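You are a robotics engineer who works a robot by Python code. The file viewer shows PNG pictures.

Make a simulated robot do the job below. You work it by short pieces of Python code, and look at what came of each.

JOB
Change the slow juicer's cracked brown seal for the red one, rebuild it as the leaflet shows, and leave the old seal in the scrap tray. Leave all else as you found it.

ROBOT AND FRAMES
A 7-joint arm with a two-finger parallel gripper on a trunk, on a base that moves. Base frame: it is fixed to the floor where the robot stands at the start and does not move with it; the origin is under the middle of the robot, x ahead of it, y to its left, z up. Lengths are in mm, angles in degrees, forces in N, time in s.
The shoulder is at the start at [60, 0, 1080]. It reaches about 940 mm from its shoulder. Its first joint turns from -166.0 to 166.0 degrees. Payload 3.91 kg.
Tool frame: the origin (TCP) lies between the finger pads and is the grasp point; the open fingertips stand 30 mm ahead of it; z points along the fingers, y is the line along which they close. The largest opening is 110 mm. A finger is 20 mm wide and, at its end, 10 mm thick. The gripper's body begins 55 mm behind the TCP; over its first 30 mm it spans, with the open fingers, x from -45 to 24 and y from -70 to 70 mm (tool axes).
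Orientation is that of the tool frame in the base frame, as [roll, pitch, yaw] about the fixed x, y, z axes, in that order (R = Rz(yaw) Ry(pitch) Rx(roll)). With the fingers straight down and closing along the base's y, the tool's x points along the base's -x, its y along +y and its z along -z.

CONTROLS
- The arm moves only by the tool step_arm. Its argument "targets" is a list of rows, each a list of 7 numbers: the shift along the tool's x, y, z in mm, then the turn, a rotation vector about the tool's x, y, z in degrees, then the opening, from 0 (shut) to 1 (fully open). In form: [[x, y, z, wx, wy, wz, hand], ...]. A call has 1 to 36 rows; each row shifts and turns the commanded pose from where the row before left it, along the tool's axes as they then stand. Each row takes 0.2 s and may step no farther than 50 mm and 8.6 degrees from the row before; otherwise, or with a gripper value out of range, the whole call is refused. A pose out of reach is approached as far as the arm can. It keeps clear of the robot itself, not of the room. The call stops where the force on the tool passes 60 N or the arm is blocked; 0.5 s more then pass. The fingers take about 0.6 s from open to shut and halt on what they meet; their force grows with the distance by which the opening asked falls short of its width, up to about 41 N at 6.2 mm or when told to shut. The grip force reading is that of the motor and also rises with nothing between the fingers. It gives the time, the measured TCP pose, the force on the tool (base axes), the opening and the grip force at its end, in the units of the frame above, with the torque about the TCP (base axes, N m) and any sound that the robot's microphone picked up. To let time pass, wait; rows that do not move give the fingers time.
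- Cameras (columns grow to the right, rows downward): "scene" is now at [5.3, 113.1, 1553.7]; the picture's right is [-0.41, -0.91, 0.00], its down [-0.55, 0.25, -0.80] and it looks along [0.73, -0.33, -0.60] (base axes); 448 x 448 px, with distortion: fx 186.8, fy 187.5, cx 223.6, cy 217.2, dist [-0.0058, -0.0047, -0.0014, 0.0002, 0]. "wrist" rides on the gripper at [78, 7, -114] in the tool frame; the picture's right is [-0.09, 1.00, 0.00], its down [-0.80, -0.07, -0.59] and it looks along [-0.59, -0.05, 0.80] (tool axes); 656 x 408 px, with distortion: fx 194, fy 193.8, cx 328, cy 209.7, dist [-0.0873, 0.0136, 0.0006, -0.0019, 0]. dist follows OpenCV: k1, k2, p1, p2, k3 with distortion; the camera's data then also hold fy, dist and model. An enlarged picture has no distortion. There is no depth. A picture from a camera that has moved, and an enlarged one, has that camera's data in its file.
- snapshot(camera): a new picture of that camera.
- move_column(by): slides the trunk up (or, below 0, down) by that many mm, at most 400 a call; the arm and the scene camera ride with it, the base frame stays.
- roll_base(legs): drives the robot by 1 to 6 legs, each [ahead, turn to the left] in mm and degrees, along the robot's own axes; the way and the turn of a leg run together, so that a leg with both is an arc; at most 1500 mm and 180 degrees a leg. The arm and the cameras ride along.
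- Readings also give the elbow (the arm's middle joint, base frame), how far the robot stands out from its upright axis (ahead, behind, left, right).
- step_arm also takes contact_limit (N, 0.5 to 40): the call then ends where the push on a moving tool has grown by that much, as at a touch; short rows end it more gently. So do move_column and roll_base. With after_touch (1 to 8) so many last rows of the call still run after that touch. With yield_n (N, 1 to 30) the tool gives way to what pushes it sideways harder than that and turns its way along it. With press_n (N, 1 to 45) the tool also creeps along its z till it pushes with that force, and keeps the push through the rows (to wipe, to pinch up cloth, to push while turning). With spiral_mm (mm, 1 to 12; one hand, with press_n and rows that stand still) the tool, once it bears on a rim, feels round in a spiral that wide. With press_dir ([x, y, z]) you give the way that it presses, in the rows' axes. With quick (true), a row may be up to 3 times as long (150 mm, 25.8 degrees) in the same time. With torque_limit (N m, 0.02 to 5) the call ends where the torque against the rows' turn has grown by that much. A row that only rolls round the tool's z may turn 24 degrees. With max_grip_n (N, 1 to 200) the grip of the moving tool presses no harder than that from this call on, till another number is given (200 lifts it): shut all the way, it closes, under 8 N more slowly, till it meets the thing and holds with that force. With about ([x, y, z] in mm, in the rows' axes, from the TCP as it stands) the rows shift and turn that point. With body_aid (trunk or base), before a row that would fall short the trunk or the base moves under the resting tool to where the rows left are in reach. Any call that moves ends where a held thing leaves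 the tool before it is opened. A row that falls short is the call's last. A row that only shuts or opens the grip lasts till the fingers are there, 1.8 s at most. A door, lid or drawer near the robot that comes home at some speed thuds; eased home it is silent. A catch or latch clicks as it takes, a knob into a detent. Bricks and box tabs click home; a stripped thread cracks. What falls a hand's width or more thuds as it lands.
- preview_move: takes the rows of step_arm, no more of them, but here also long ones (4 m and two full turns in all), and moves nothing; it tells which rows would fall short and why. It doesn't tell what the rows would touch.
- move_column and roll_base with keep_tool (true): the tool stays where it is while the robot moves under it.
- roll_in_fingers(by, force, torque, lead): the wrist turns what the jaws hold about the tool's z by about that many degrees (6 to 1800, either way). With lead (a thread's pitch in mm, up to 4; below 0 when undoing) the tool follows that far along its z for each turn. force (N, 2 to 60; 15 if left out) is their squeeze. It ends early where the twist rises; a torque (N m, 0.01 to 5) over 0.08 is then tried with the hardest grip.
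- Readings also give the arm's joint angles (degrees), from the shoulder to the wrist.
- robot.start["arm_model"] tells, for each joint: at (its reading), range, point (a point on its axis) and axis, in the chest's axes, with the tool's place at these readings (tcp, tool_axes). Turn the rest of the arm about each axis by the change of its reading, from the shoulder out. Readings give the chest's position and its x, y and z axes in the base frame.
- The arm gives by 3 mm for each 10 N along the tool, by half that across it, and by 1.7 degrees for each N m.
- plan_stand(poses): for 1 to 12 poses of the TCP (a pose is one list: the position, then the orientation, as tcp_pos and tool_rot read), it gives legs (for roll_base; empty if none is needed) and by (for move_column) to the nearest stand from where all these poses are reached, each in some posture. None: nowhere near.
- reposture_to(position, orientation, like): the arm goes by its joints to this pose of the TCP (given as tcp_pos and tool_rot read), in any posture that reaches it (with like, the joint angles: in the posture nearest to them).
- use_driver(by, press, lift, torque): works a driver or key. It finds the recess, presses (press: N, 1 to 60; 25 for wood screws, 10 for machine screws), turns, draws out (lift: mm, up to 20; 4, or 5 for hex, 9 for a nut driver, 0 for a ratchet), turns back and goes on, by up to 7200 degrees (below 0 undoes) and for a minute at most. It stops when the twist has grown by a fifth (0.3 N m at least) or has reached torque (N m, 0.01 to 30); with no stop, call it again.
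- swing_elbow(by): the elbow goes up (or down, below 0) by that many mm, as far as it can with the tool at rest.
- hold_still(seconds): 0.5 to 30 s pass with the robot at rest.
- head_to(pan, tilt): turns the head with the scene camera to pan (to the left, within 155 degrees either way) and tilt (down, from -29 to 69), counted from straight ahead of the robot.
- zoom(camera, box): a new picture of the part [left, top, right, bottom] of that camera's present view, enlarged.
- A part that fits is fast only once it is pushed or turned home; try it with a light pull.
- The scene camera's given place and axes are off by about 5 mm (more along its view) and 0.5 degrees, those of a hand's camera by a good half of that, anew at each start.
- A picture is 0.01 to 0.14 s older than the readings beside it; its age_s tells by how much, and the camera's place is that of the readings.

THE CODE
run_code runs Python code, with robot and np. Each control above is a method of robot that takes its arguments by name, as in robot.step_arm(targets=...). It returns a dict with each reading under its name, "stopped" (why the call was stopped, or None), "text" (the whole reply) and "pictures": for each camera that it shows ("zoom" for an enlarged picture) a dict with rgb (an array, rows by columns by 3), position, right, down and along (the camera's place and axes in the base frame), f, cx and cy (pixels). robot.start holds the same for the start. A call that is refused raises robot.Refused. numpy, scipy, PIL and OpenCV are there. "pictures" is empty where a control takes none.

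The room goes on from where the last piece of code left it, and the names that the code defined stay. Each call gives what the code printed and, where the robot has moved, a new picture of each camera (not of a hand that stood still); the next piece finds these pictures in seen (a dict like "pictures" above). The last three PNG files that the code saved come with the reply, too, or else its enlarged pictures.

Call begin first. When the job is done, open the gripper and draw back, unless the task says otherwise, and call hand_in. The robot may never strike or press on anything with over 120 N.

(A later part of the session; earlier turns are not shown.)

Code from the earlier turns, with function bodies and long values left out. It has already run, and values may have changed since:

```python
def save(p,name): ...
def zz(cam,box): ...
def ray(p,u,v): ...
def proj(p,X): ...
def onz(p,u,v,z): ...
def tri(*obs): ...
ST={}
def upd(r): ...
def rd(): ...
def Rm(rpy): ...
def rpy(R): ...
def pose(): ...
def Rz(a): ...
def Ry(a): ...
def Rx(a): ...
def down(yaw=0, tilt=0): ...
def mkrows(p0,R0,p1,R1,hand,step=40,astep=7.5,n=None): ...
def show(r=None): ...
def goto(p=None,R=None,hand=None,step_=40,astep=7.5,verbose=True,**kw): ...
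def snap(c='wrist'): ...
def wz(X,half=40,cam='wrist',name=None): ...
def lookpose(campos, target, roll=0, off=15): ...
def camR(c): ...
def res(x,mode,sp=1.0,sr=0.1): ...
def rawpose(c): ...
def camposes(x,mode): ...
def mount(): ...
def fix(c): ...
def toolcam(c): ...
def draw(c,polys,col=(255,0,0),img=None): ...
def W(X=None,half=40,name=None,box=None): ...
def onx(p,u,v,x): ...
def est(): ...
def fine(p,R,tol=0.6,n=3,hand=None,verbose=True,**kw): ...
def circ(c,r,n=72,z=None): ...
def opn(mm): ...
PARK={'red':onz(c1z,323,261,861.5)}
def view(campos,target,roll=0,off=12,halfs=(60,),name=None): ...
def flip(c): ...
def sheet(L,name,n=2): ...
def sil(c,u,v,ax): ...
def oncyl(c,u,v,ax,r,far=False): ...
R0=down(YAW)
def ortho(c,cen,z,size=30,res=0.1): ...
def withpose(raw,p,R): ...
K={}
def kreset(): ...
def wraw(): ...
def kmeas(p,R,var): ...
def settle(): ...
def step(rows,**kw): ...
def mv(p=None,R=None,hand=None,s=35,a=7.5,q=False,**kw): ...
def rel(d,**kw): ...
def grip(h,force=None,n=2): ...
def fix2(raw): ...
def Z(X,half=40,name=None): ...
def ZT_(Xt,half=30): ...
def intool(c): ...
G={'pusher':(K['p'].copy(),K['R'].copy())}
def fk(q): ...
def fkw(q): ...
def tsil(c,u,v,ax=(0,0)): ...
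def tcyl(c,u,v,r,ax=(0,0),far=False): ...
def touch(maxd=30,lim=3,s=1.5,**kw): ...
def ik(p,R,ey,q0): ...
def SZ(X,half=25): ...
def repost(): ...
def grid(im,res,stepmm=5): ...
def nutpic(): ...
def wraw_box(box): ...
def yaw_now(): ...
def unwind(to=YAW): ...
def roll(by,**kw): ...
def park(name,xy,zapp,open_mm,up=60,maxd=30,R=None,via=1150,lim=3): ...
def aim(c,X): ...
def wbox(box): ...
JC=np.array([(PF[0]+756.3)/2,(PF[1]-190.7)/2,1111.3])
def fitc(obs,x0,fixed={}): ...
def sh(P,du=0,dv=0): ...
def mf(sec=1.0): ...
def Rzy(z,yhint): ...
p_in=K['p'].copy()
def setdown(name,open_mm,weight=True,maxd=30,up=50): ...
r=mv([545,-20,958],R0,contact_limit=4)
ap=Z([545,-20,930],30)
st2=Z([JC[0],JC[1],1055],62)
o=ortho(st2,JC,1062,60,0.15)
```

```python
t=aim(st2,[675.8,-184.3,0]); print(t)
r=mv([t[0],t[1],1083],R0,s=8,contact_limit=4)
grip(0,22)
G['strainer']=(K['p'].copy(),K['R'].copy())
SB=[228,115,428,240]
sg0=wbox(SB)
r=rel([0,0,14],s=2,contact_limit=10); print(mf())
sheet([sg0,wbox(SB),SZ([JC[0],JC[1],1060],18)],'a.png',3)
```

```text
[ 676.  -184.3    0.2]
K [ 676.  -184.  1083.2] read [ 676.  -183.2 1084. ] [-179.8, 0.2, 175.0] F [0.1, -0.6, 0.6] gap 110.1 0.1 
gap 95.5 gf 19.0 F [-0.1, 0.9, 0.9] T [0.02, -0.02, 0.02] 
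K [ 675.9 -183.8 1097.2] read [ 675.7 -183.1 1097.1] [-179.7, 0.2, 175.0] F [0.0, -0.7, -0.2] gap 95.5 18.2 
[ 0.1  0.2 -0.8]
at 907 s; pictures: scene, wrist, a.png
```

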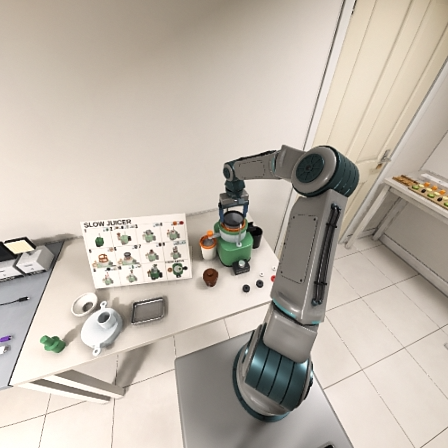

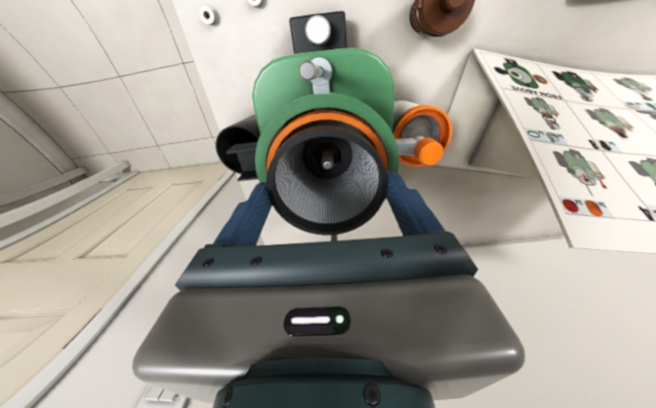

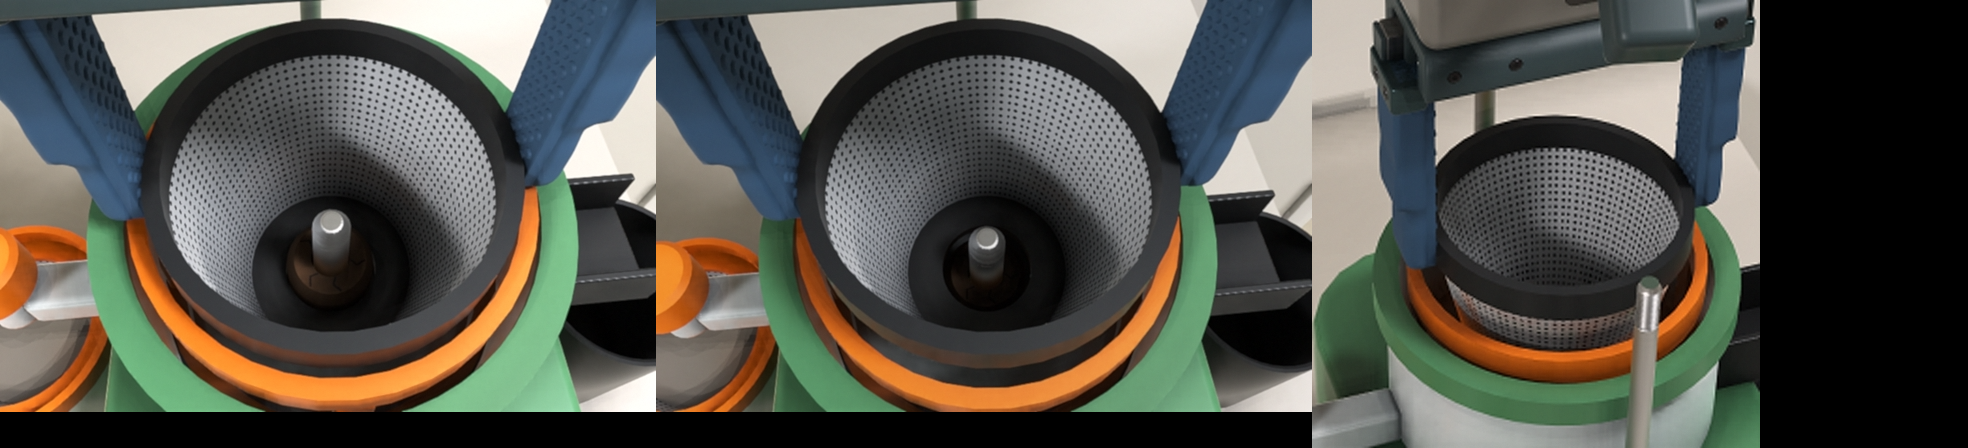

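```python
r=rel([0,0,50],s=5,contact_limit=6,q=True)
mv(K['p']*[1,1,0]+[0,0,1245],R0,s=25,q=True)
sv=SZ([JC[0],JC[1],1110],30)
mv([600,30,1245],R0,s=35,q=True); mv([490,105,1150],R0,s=35,q=True); mv([490,105,1010],R0,s=30,q=True); r=mv([490,105,962],R0,contact_limit=4)
print(ST['joint angles'],ST['elbow'])
if not r['stopped']: setdown('strainer',110)
sp=Z([490,105,910],55); sheet([sv,sp],'a.png')
```

```text
K [489.9 105.  962.3] read [489.8 105.  963. ] [179.9, -0.2, 174.9] F [-0.1, -0.1, -1.3] gap 95.5 19.1 
[5.6, 33.1, 38.7, 133.4, -47.0, 27.7, 72.1] [394.2, -52.5, 1465.0]
  >> stopped in row 11 the force on the tool changed by as much as was asked; the commanded pose now lies on the row's line, as far along as the tool got
touch K [489.7 104.9 949.8] read [489.  104.6 949.8] F [0.7, -0.8, 0.6] T [-0.04, -0.03, -0.01] gap 95.5
strainer [489.7 104.9 949.8]
gap 100.6 gf 0.0 F [-0.3, -0.2, 0.5] T [-0.02, 0.03, 0.02] 
gap 109.8 gf 0.0 F [-0.7, -0.3, 0.8] T [-0.01, -0.02, -0.04]
at 930 s; pictures: scene, wrist, a.png
```

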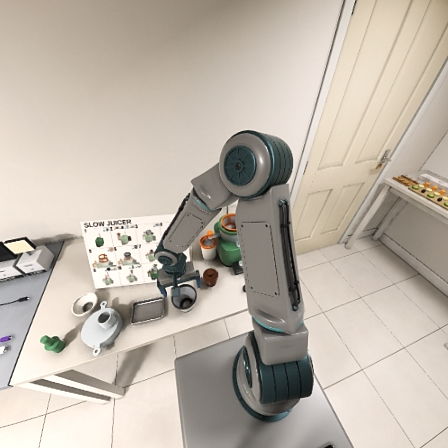

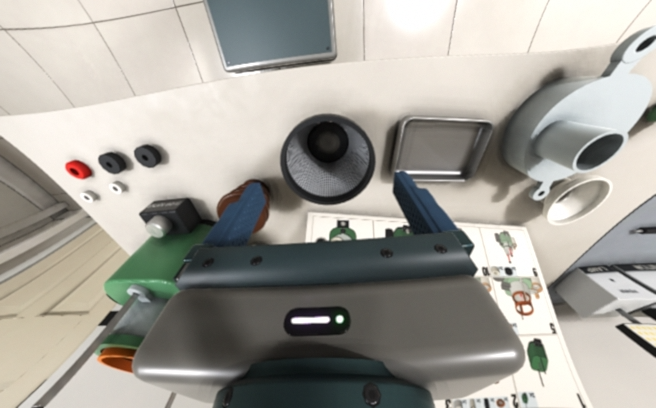

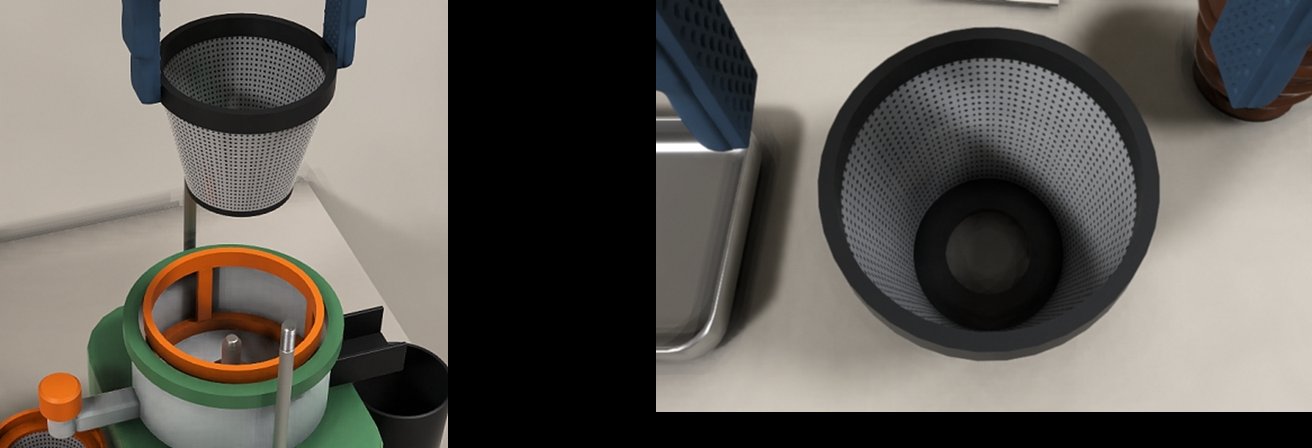

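```python
R35=down(-35)
mv([520,80,1200],R0,s=40,q=True,hand=opn(44)); mv([JC[0],JC[1],1200],R35,s=40,q=True); mv([674.3,-184,1150],R35,q=True); r=mv([674.3,-184,1085],R35,s=15,contact_limit=4)
o1=Z([674.3,-184,1000],45); o1b=Z([674.3,-184,1003],18); print(ST['joint angles'])
sheet([o1,o1b,SZ([JC[0],JC[1],1100],30)],'a.png',3)
```

```text
K [ 674.  -183.5 1085.2] read [ 673.4 -182.4 1085.8] [179.8, -0.1, 144.6] F [-0.4, -0.3, 0.0] gap 43.6 0.1 
[41.1, 38.5, 43.2, 95.0, -29.7, 58.6, 42.3]
at 940 s; pictures: scene, wrist, a.png
```

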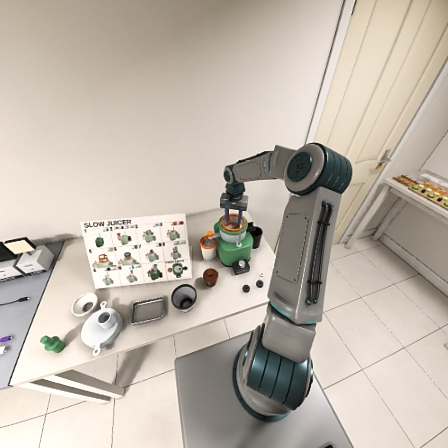

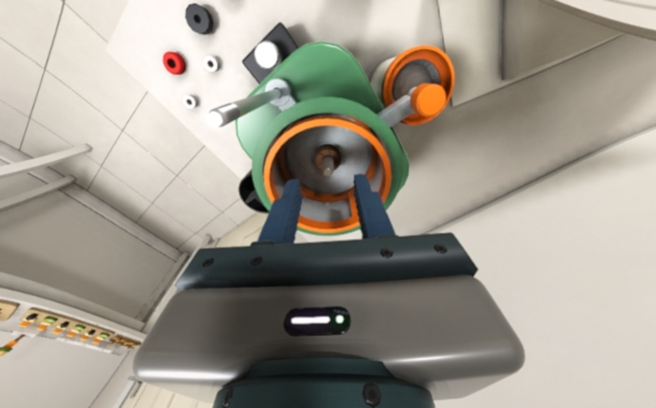

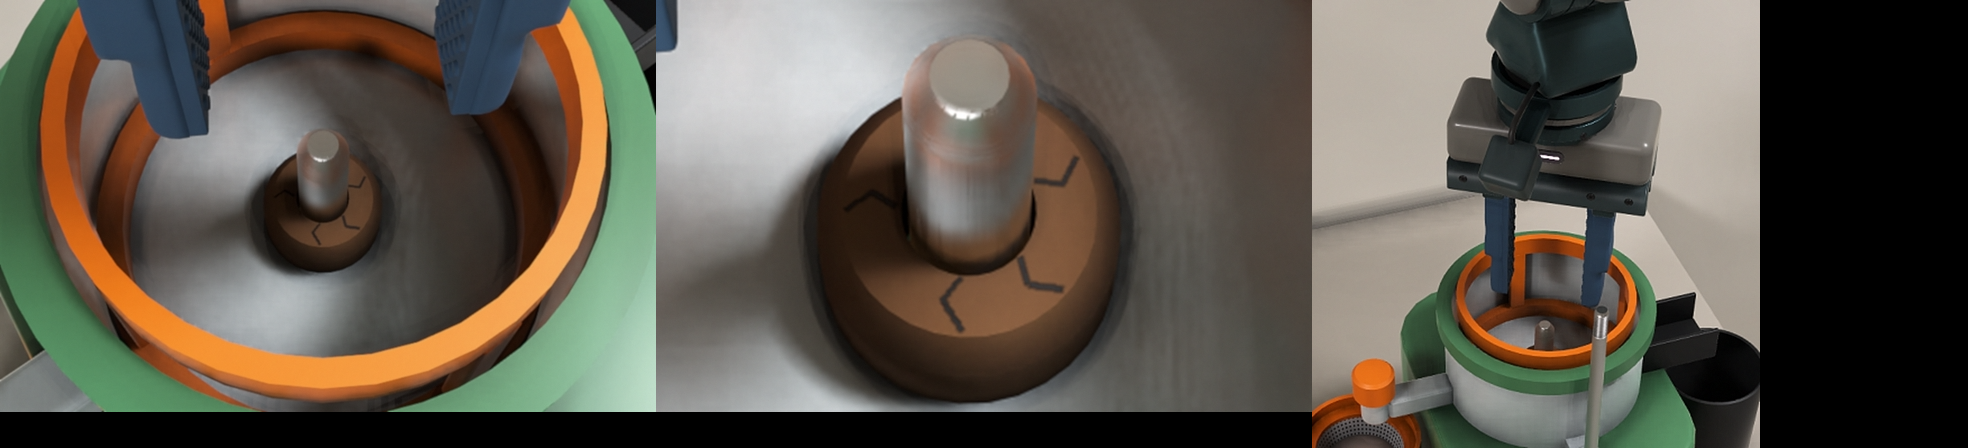

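```python
X=onz(o1b,969-656,76,1023.7); X2=onz(o1b,970-656,214,994.5); print(X,X2,o1b['pt'])
t=aim(o1b,X); print(t)
r=mv([t[0],t[1],1045],R35,s=8,contact_limit=4)
o2=Z([674.3,-184,1003],22); s_=SZ([JC[0],JC[1],1090],28)
sheet([o2,s_],'a.png',2)
```

```text
[ 674.8 -183.1 1023.7] [ 674.2 -182.6  994.5] [ 673.8 -183.  1085.5]
[ 675.1 -183.6 1023.5]
K [ 674.9 -183.6 1045.1] read [ 674.4 -183.5 1045.5] [179.8, -0.1, 144.6] F [-0.6, 0.4, -0.3] gap 43.6 0.0
at 943 s; pictures: scene, wrist, a.png
```

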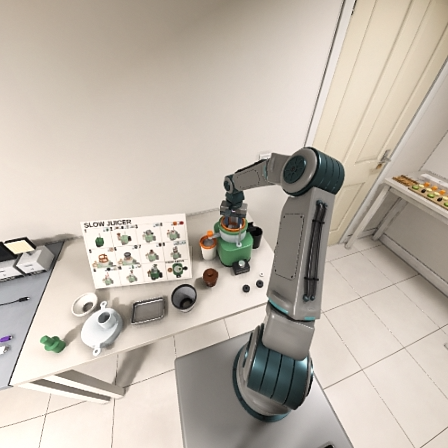

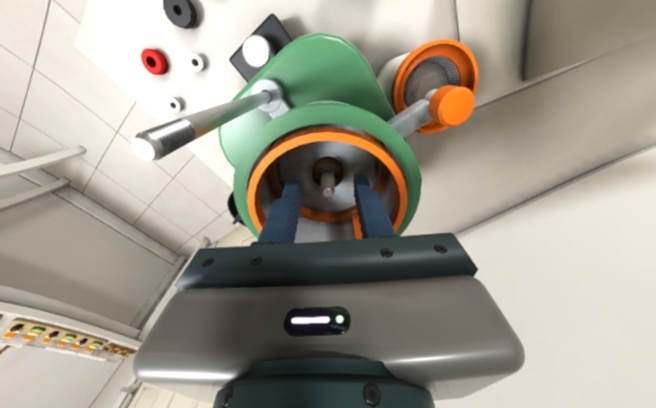

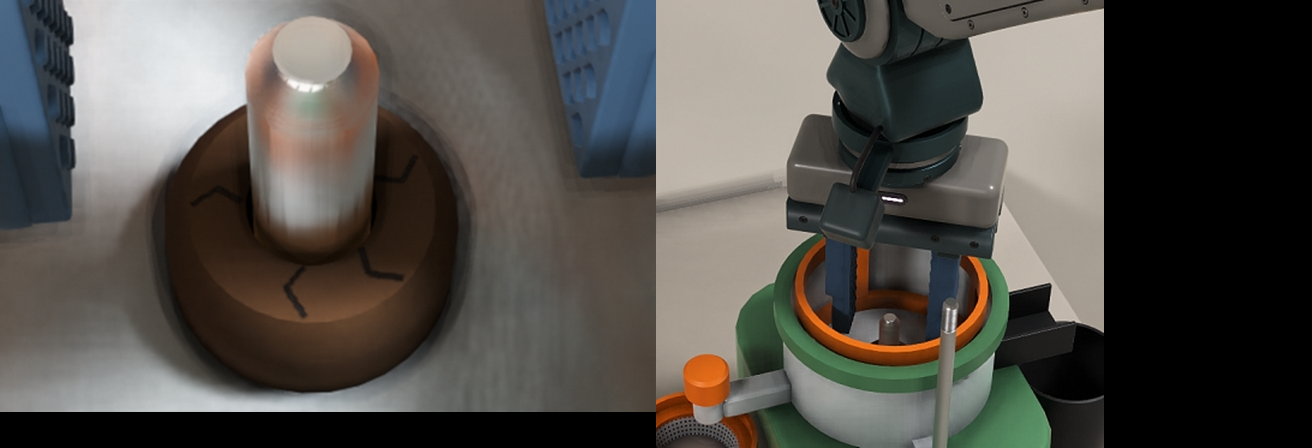

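```python
X=onz(o2,312,50,1023.7); print(X,o2['pt']); t=aim(o2,X); print(t)
r=mv([t[0],t[1],1021],R35,s=6,contact_limit=4)
if not r['stopped']:
    touch(12); ZF=K['p'][2]
    rel([0,0,1.5]); ow=wbox([288,155,368,205])
    grip(0,15)
    G['seal']=(K['p'].copy(),K['R'].copy())
    og0=wbox([288,155,368,205])
    r=rel([0,0,20],s=2,contact_limit=8)
    sheet([ow,og0,wbox([288,155,368,205])],'a.png',3)
```

```text
[ 675.1 -183.3 1023.7] [ 674.7 -183.5 1045.3]
[ 675.3 -183.3 1023.5]
K [ 675.  -183.2 1020.9] read [ 674.2 -182.8 1020.4] [179.8, -0.1, 144.6] F [-0.3, 0.3, -0.5] gap 43.6 0.0 
  >> stopped in row 7 the force on the tool changed by as much as was asked; the commanded pose now lies on the row's line, as far along as the tool got
touch K [ 675.2 -183.3 1013.9] read [ 675.8 -183.9 1013.8] F [-0.5, -1.0, 0.4] T [-0.01, 0.01, -0.01] gap 43.6
K [ 675.3 -183.3 1015.1] read [ 675.8 -183.3 1014.7] [179.8, -0.1, 144.6] F [0.6, -0.4, 0.3] gap 43.6 0.1 
gap 29.5 gf 12.6 F [-0.2, 0.2, -0.5] T [0.05, -0.01, 0.0] 
K [ 675.3 -183.4 1035.1] read [ 675.3 -183.7 1035. ] [179.9, 0.0, 145.1] F [0.1, 0.0, -0.4] gap 29.5 12.2
at 954 s; pictures: scene, wrist, a.png
```

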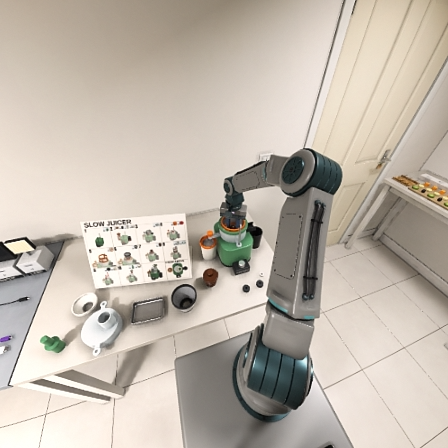

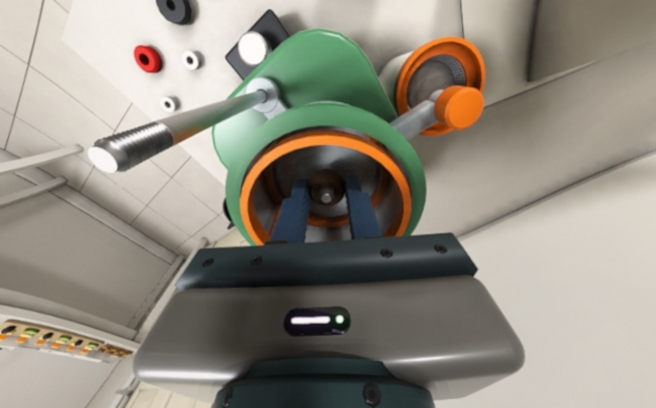

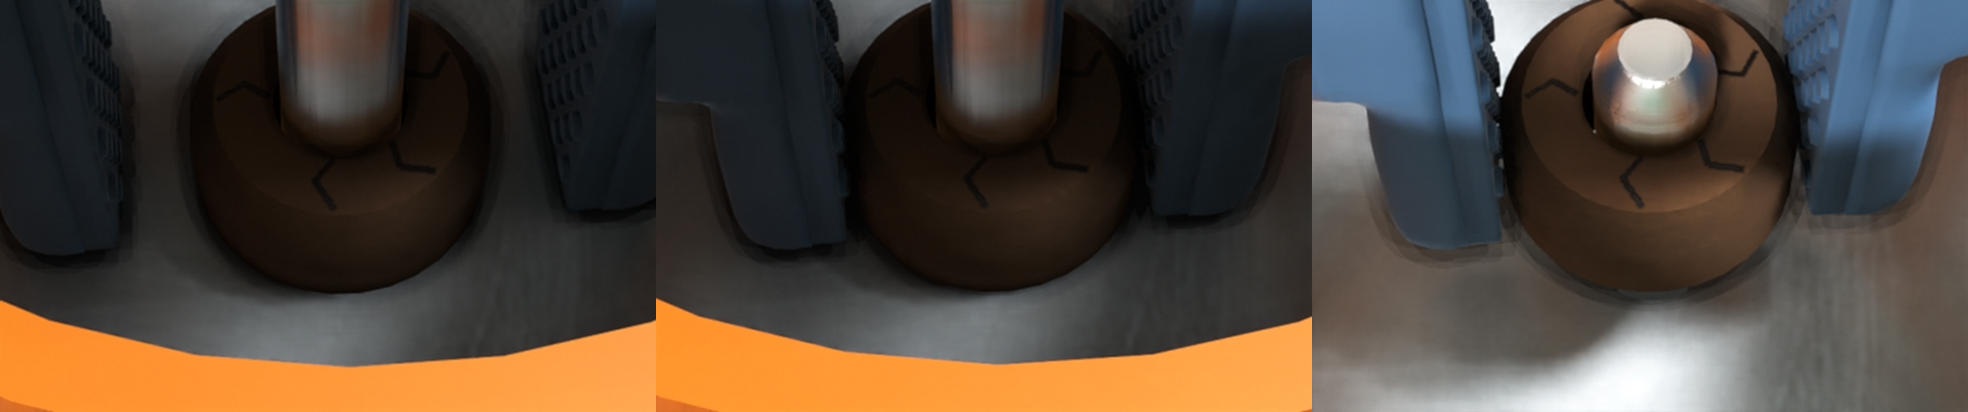

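```python
r=rel([0,0,25],s=3,contact_limit=6,q=True); og1=wbox([288,140,368,190])
mv(K['p']*[1,1,0]+[0,0,1190],R35,s=20,q=True); e0=Z([674.5,-183.5,990],25)
mv([520,-90,1190],R0,s=35,q=True)
park('old',[465,-80],892,50,via=1150)
sheet([og1,e0,ZT_([0,0,85],20)],'a.png',3)
```

```text
K [465.1 -80.3 892. ] read [465.2 -80.7 891.9] [-179.8, 0.1, 175.2] F [-1.1, -0.6, 0.5] gap 29.5 12.2 
[11.3, 37.2, 8.7, 141.1, -68.4, 5.8, 64.0] [411.3, -105.9, 1444.6]
  >> stopped in row 9 the force on the tool changed by as much as was asked; the commanded pose now lies on the row's line, as far along as the tool got
touch K [465.4 -80.2 880.2] read [466.1 -80.1 880.1] F [0.7, 0.3, 0.4] T [0.03, -0.06, 0.02] gap 29.5
gap 50.2 gf 0.0 F [-0.2, -0.9, 0.2] T [0.02, 0.0, -0.02]
at 973 s; pictures: scene, wrist, a.png
```

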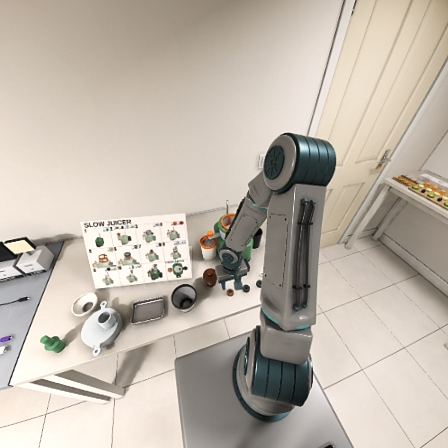

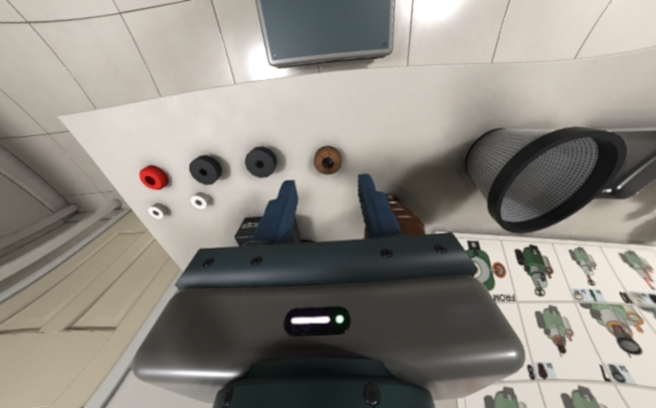

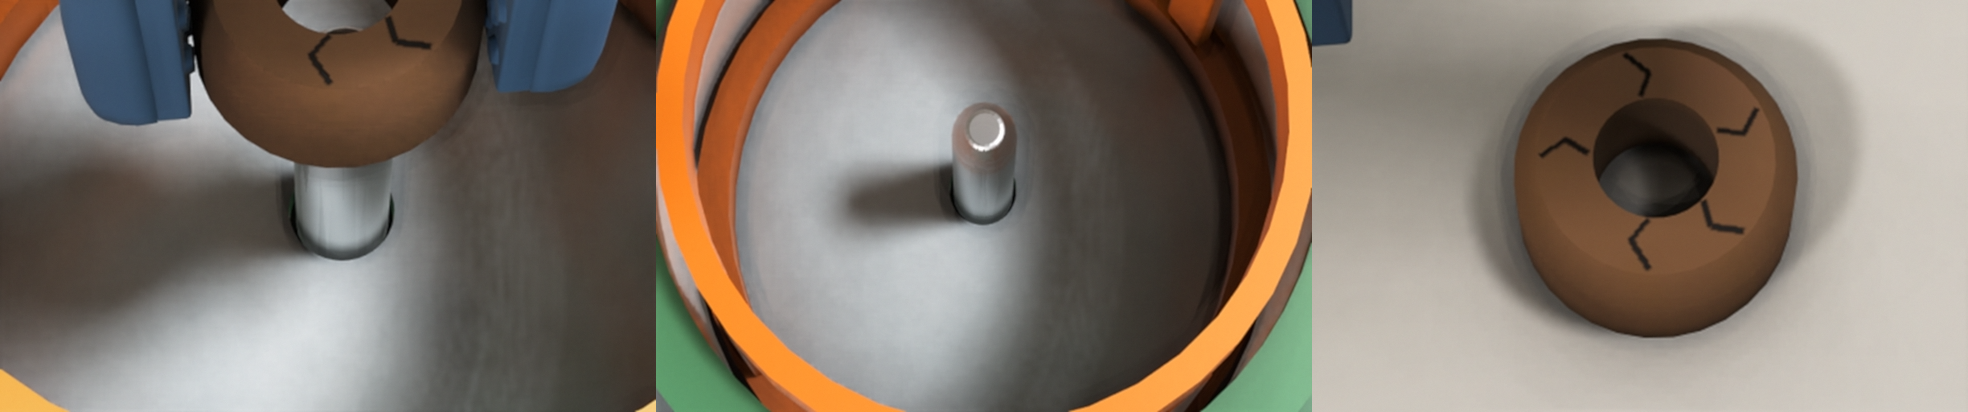

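```python
mv([460,-100,1010],R0,q=True); mv([445.7,-290.5,1010],R0,q=True,hand=opn(44)); mv([445.7,-290.5,950],R0,q=True); mv([445.7,-290.5,905],R0,contact_limit=5)
c=Z([445.7,-290.5,861],22); save(grid(ortho(c,[445.7,-290.5],861,20,0.1),.1),'a.png'); ca=c; print(ST['joint angles'])
```

```text
K [ 445.6 -290.5  905.3] read [ 445.4 -290.4  905.9] [-179.9, -0.1, 175.0] F [-0.5, -0.6, 0.2] gap 44.1 0.0 
[60.5, 41.4, 27.4, 128.6, -54.1, 22.1, 13.0]
at 980 s; pictures: scene, wrist, a.png
```

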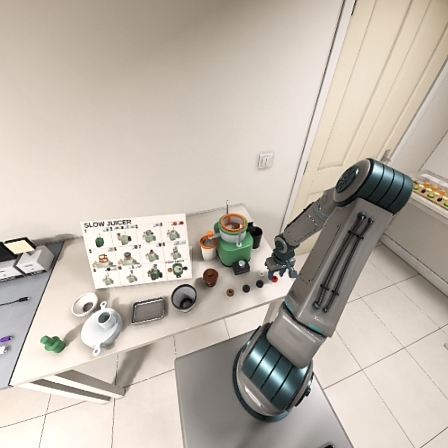

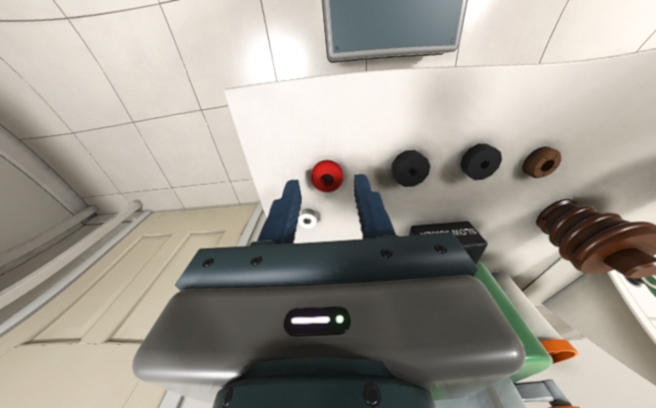

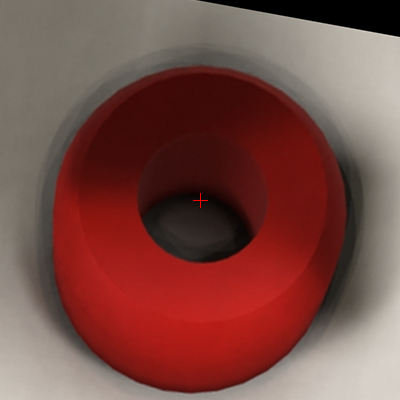

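```python
t=aim(ca,[445.7,-290.8,0])
mv([t[0],t[1],881],R0,s=8,contact_limit=4)
grip(0,15)
rel([0,0,60],s=15,q=True); rg0=wbox([288,155,368,205])
mv([450,-280,1190],R0,s=40,q=True); g=G['seal'][0]
mv([g[0],g[1],1200],R35,s=35,q=True); mv([g[0],g[1],1150],R35,q=True); mv([g[0],g[1],1100],R35,q=True,contact_limit=4); r=mv([g[0],g[1],1066],R35,s=10,contact_limit=4)
print(ST['joint angles'])
rg1=wbox([288,140,368,190]); sheet([og0,rg0,og1,rg1],'a.png',2)
```

```text
K [ 445.8 -290.8  880.9] read [ 445.6 -290.7  880.6] [-179.9, 0.0, 175.0] F [0.5, 0.2, -0.5] gap 44.1 0.1 
gap 27.9 gf 11.4 F [-0.3, 0.0, 1.5] T [-0.02, 0.0, 0.02] 
K [ 675.5 -183.4 1066.1] read [ 676.1 -183.5 1066.6] [179.9, 0.0, 145.1] F [-0.7, -0.2, 0.1] gap 27.9 12.4 
[42.1, 41.2, 45.1, 95.5, -33.4, 57.6, 44.4]
at 998 s; pictures: scene, wrist, a.png
```

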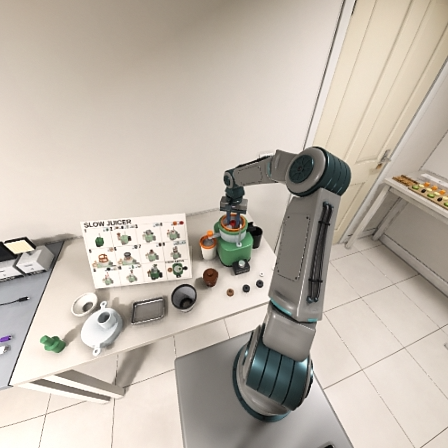

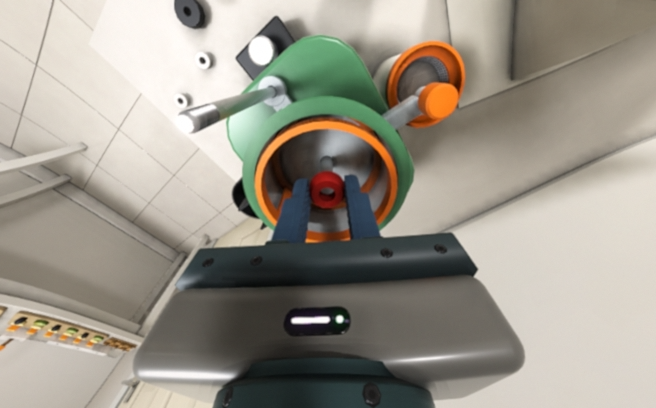

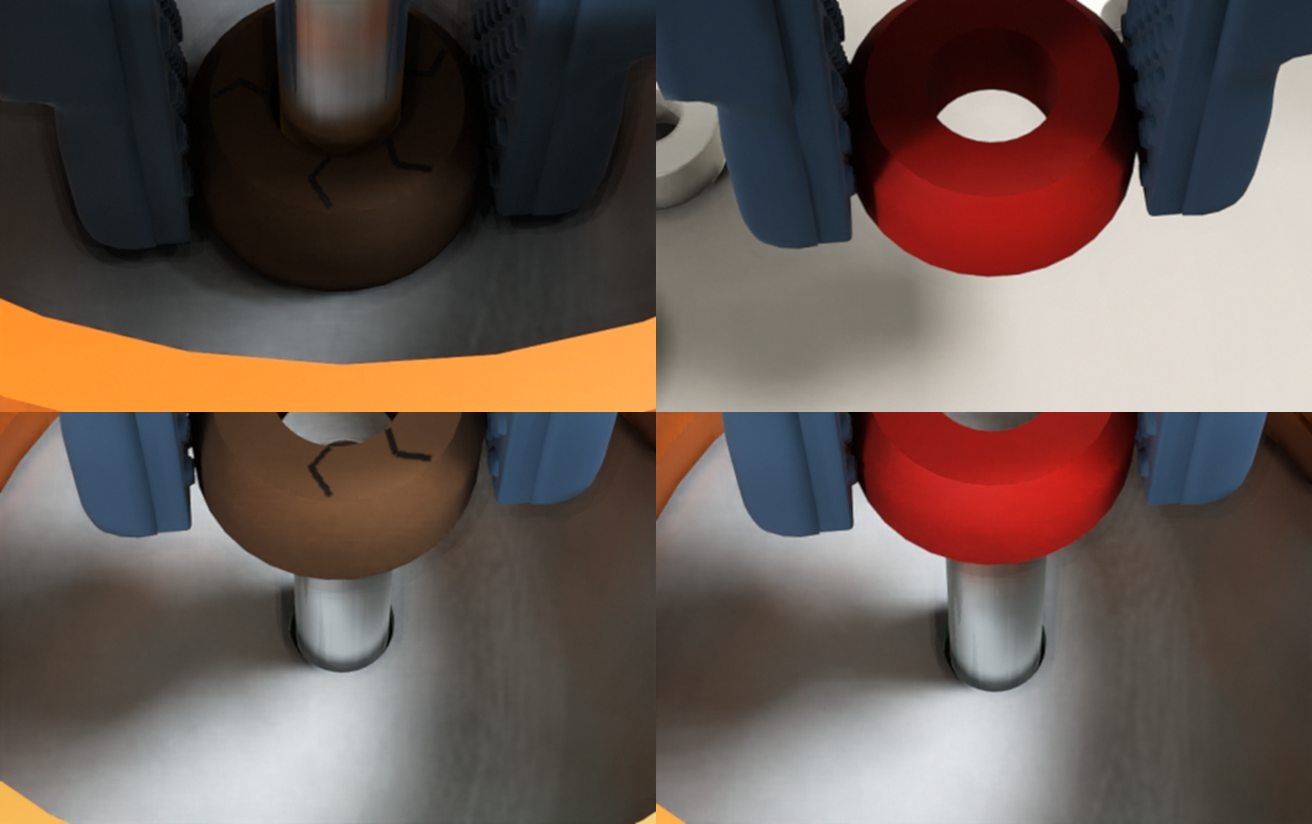

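```python
ct=intool(rg0)
xs=fitc([(ct,sh([(866,88),(1119,80),(993,196),(900,165),(1085,163)],656))],[0,0,19.5,13],{2:19.5})
xb=fitc([(ct,sh([(993,276),(900,240),(1085,240)],656))],[0,0,31.5,15],{2:31.5,3:15})
co=intool(og0)
xo=fitc([(co,[(213,100),(463,95),(336,211)])],[0,0,19.3,13],{2:19.3})
c1=intool(rg1); zf=K['p'][2]-983.8
xsf=fitc([(c1,sh([(947,660),(1043,655),(995,691)],656,412))],[0,0,zf,6],{2:zf})
c0=intool(og1); zf0=1060.1-983.8
xsf0=fitc([(c0,sh([(295,640),(391,635),(343,672)],0,412))],[0,0,zf0,6],{2:zf0})
d=np.r_[xsf[:2]-xs[:2],0]; print(d)
```

```text
circle [-0.33, -0.19, 19.5, 12.46] res 0.15
circle [-0.85, -0.3, 31.5, 15.0] res 0.38
circle [1.5, -0.21, 19.3, 12.19] res 0.00
circle [1.82, -0.56, 82.35, 6.61] res 0.00
circle [1.91, -1.04, 76.3, 6.38] res 0.00
[ 2.2 -0.4  0. ]
at 998 s; pictures: none, as the robot has not moved
```

```python
rel(K['R']@np.array([2.0,-0.3,0]))
r=mv(K['p']*[1,1,0]+[0,0,1020],None,s=1.5,contact_limit=3); print(mf())
sheet([wbox([288,155,368,205])],'a.png',1)
```

```text
K [ 673.8 -182.7 1066.3] read [ 673.9 -183.6 1066.9] [179.9, 0.0, 145.1] F [-0.1, -0.4, 0.4] gap 27.9 12.2 
  >> stopped in row 21 the force on the tool changed by as much as was asked; the commanded pose now lies on the row's line, as far along as the tool got
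K [ 673.7 -182.8 1037.7] read [ 673.4 -182.9 1037.6] [180.0, 0.0, 145.1] F [-0.5, -0.6, -0.6] gap 27.9 12.3 STOP stopped in row 21: the force on the tool changed by as much as was ask
[-0.2 -0.2 -0. ]
at 1005 s; pictures: scene, wrist, a.png
```

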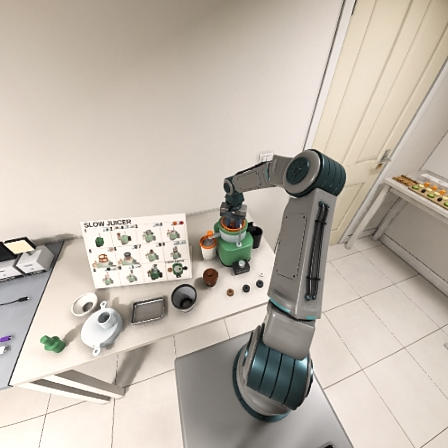

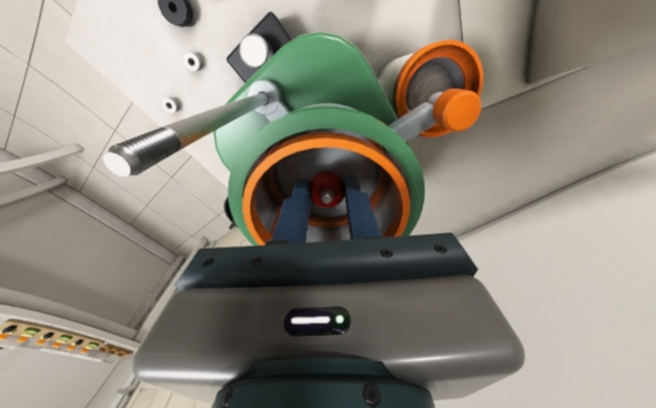

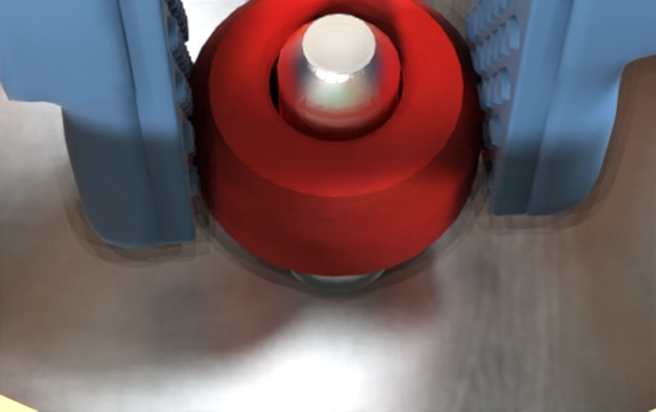

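```python
r=touch(30,lim=5)
for i in range(5):
    r=step([[0,0,0.5,0,0,0,0]]); f=mf(0.5); print(K['p'][2].round(1),ST['tcp_pos'],f)
    if f[2]>6: break
ra=wbox([288,155,368,205])
rel([0,0,1.5],q=True); grip(opn(44)); rb=wbox([288,155,368,205])
mv(K['p']*[1,1,0]+[0,0,1085],None,s=10,contact_limit=4); rc=Z([674.3,-184,1003],18)
sheet([ra,rb,o1b,rc],'a.png',2)
```

```text
>> stopped in row 18 the force on the tool changed by as much as was asked; the commanded pose now lies on the row's line, as far along as the tool got
touch K [ 673.8 -182.8 1014.3] read [ 674.  -182.8 1014.3] F [1.2, 0.0, 0.1] T [0.0, 0.04, -0.01] gap 27.9
1013.8 [675.5, -182.3, 1014.2] [ 0.1 -0.1  0.7]
1013.3 [675.5, -182.3, 1014.1] [ 0.5 -0.1  2.6]
1012.8 [675.6, -182.3, 1014.1] [ 0.  -0.3  2.6]
1012.3 [675.6, -182.3, 1014.1] [-0.2  0.1  4.8]
1011.8 [675.6, -182.3, 1014.1] [-0.3  0.2  7.2]
gap 44.2 gf 0.1 F [0.5, 0.3, 1.0] T [-0.05, 0.0, -0.01] 
K [ 673.5 -182.7 1084.8] read [ 672.9 -182.3 1084.3] [179.8, 0.1, 145.2] F [-0.2, -0.5, -0.3] gap 44.2 0.1
at 1020 s; pictures: scene, wrist, a.png
```

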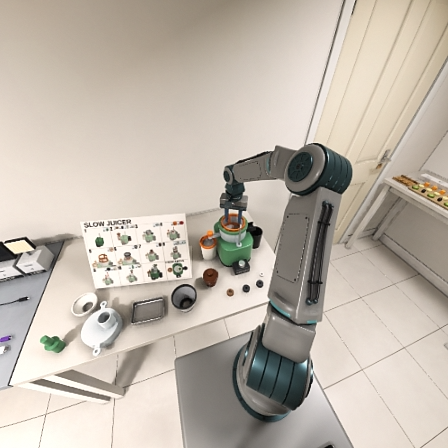

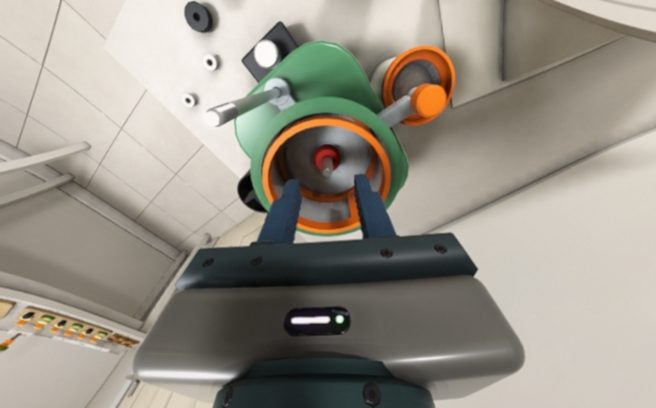

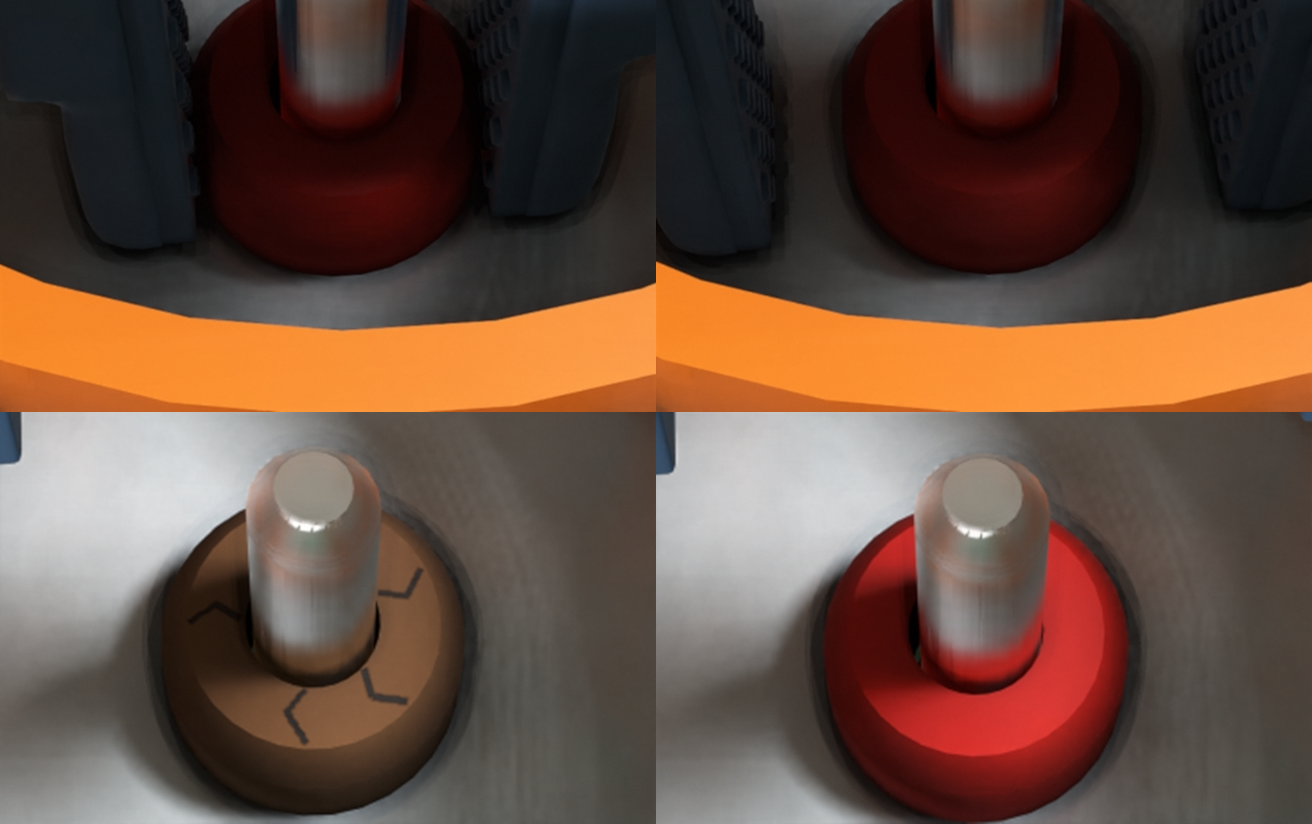

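```python
mv(K['p']*[1,1,0]+[0,0,1200],None,s=25,q=True); mv([600,30,1220],R0,s=40,q=True,hand=1); P=PARK['strainer'][0]
mv([P[0],P[1],1100],R0,s=40,q=True); mv([P[0],P[1],1020],R0,q=True); mv([P[0],P[1],982],R0)
c=Z([P[0],P[1],922],62); save(grid(ortho(c,P,928.5,60,0.15),.1),'a.png'); ca=c; print(ST['joint angles'],P)
```

```text
K [489.7 104.7 981.8] read [489.7 104.1 981.5] [179.9, -0.1, 174.9] F [-1.3, -0.2, -0.5] gap 110.0 0.1 
[9.1, 31.1, 42.8, 133.2, -43.8, 30.4, 69.3] [489.7 104.9 949.8]
at 1029 s; pictures: scene, wrist, a.png
```

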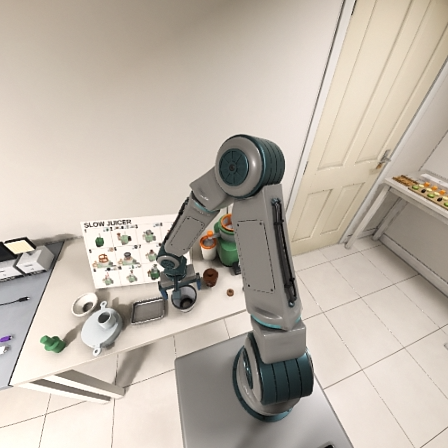

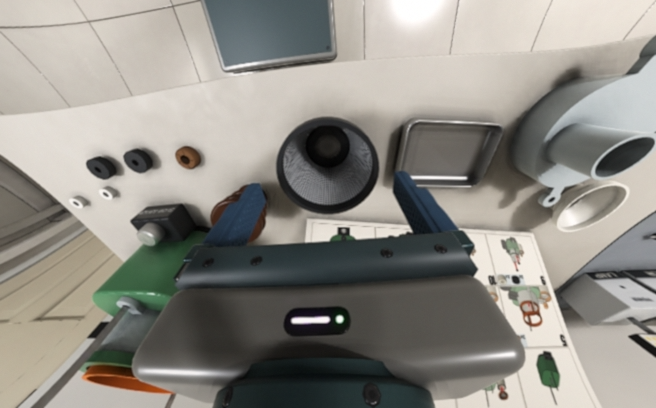

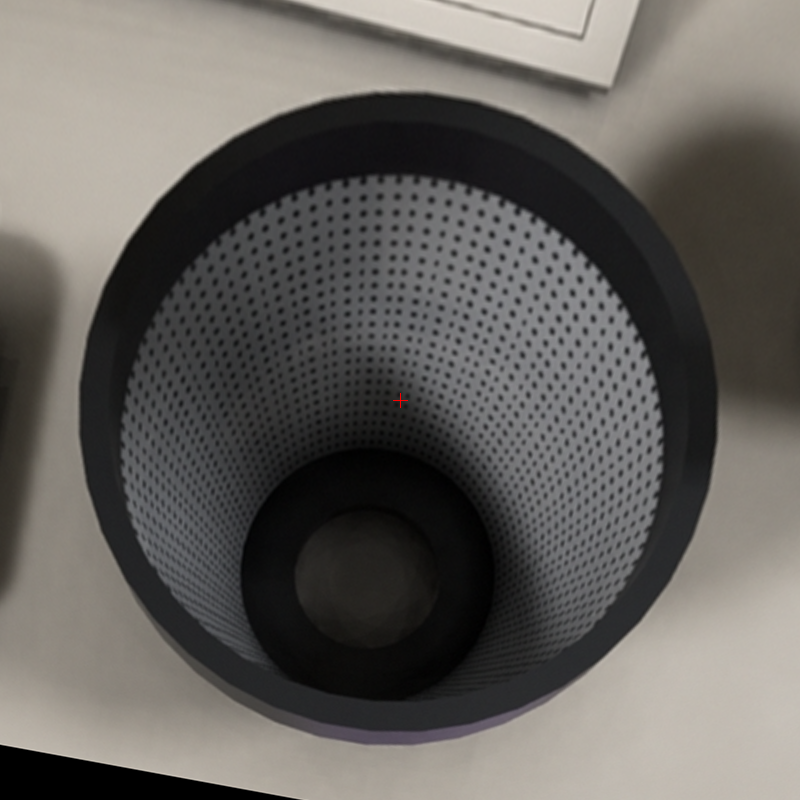

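```python
t=aim(ca,[488.1,105.1,0])
mv([t[0],t[1],949.5],R0,s=8,contact_limit=4)
grip(0,22)
rel([0,0,50],s=10,q=True); sg1=wbox(SB)
mv([490,105,1150],R0,s=35,q=True); mv([600,30,1245],R0,s=35,q=True); mv([674.6,-183.5,1245],R0,s=35,q=True); mv([674.6,-183.5,1170],R0,s=25,q=True); r=mv([674.6,-183.5,1110],R0,s=6,contact_limit=4)
print(ST['joint angles'])
HB=[298,140,358,178]
sg2=wbox(SB); sg3=wbox(HB); sheet([sg0,sg1,sg2,sg3],'a.png',2)
```

```text
K [488.1 105.1 949.3] read [488.2 104.6 948.8] [179.9, -0.1, 174.9] F [-0.3, 0.1, -0.5] gap 110.0 0.0 
gap 95.4 gf 19.6 F [-0.4, 0.0, 0.6] T [0.0, -0.02, -0.04] 
K [ 674.5 -183.2 1110. ] read [ 674.1 -182.5 1109.9] [179.9, -0.1, 174.9] F [0.1, -0.5, -0.6] gap 95.4 18.9 
[46.3, 40.0, 52.4, 93.2, -34.4, 64.3, 15.5]
at 1046 s; pictures: scene, wrist, a.png
```

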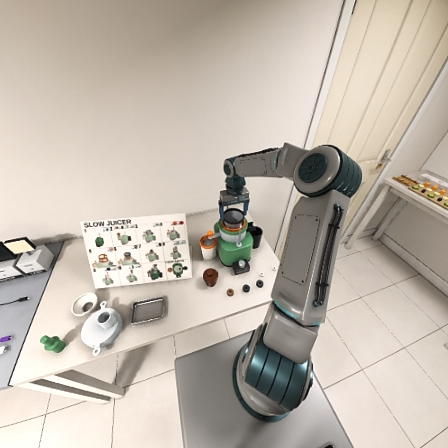

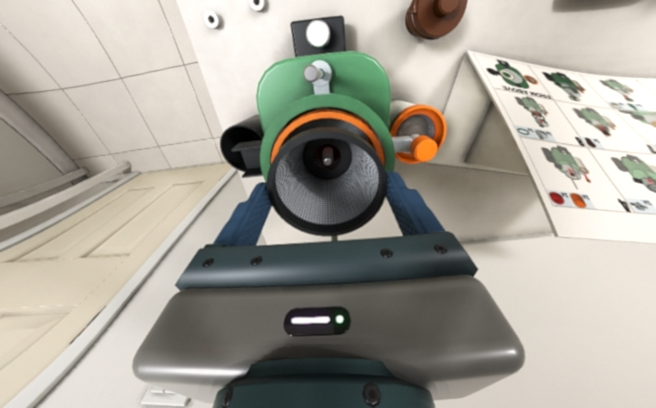

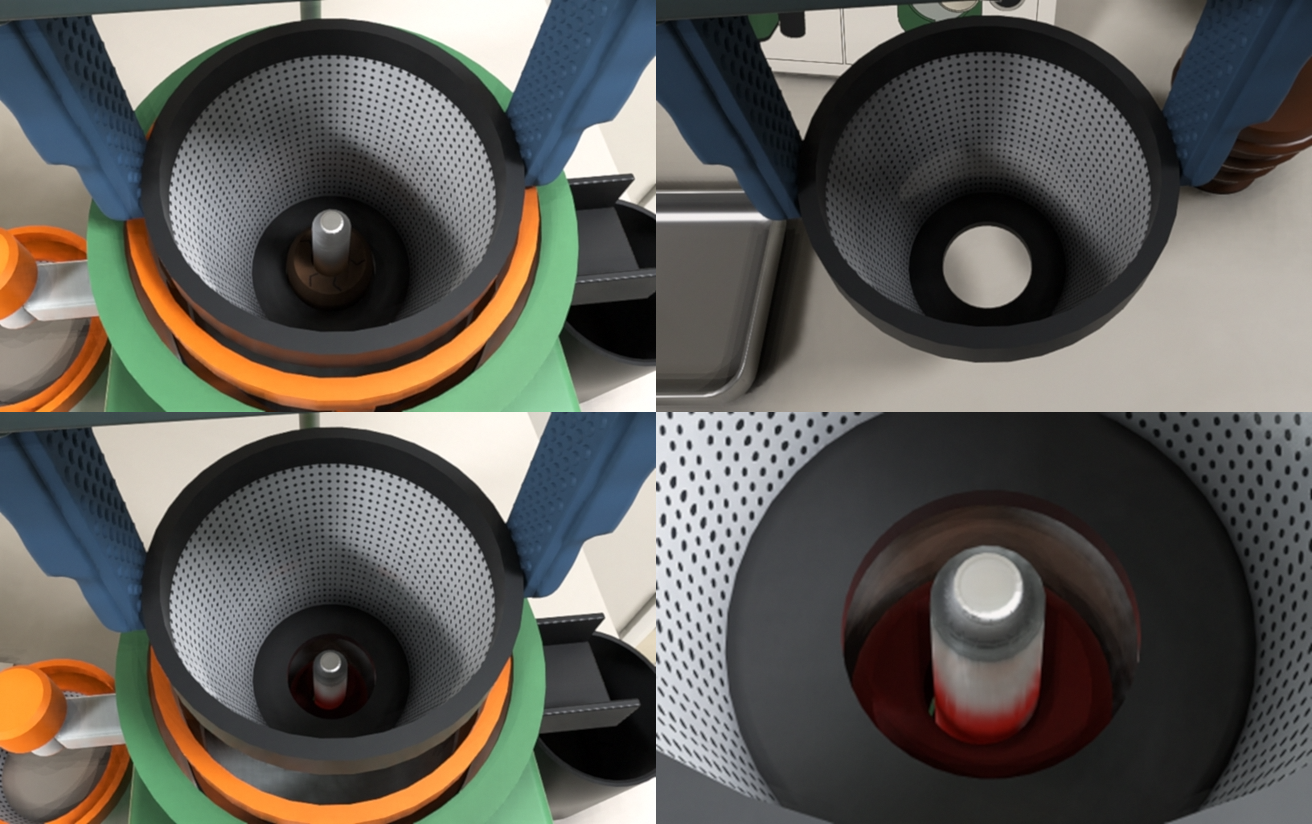

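```python
ct=intool(sg3)
xh=fitc([(ct,sh([(843,635),(1141,632),(992,490),(992,777)],656,412))],[0,0,97,16],{2:97})
xs=onz(ct,988-656,586-412,K['p'][2]-1024); xs2=fitc([(ct,sh([(936,705),(1040,700),(988,744)],656,412))],[0,0,114,6],{2:K['p'][2]-995.5})
print(xs)
d=np.r_[(xs[:2]+xs2[:2])/2-xh[:2],0]; print(d)
rel(K['R']@d)
r=mv(K['p']*[1,1,0]+[0,0,1090],None,s=1.5,contact_limit=4)
if not r['stopped']: r=touch(12,lim=4)
sheet([wbox(SB),wbox(HB)],'a.png',2)
```

```text
circle [0.23, -0.22, 97.0, 15.73] res 0.03
circle [0.8, 0.28, 114.46, 5.99] res 0.00
[ 0.1  0.2 86. ]
[0.2 0.5 0. ]
K [ 674.3 -182.7 1110. ] read [ 674.2 -182.6 1109.9] [179.9, -0.1, 174.9] F [-0.9, -1.1, -0.6] gap 95.4 19.2 
K [ 674.5 -183.  1090.2] read [ 675.1 -183.8 1090.7] [179.9, -0.1, 174.9] F [-0.3, 0.2, -0.6] gap 95.4 19.6 
  >> stopped in row 7 the force on the tool changed by as much as was asked; the commanded pose now lies on the row's line, as far along as the tool got
touch K [ 674.5 -182.9 1083.7] read [ 674.4 -182.6 1083.7] F [0.2, 0.3, 0.3] T [0.0, -0.02, -0.05] gap 95.4
at 1053 s; pictures: scene, wrist, a.png
```

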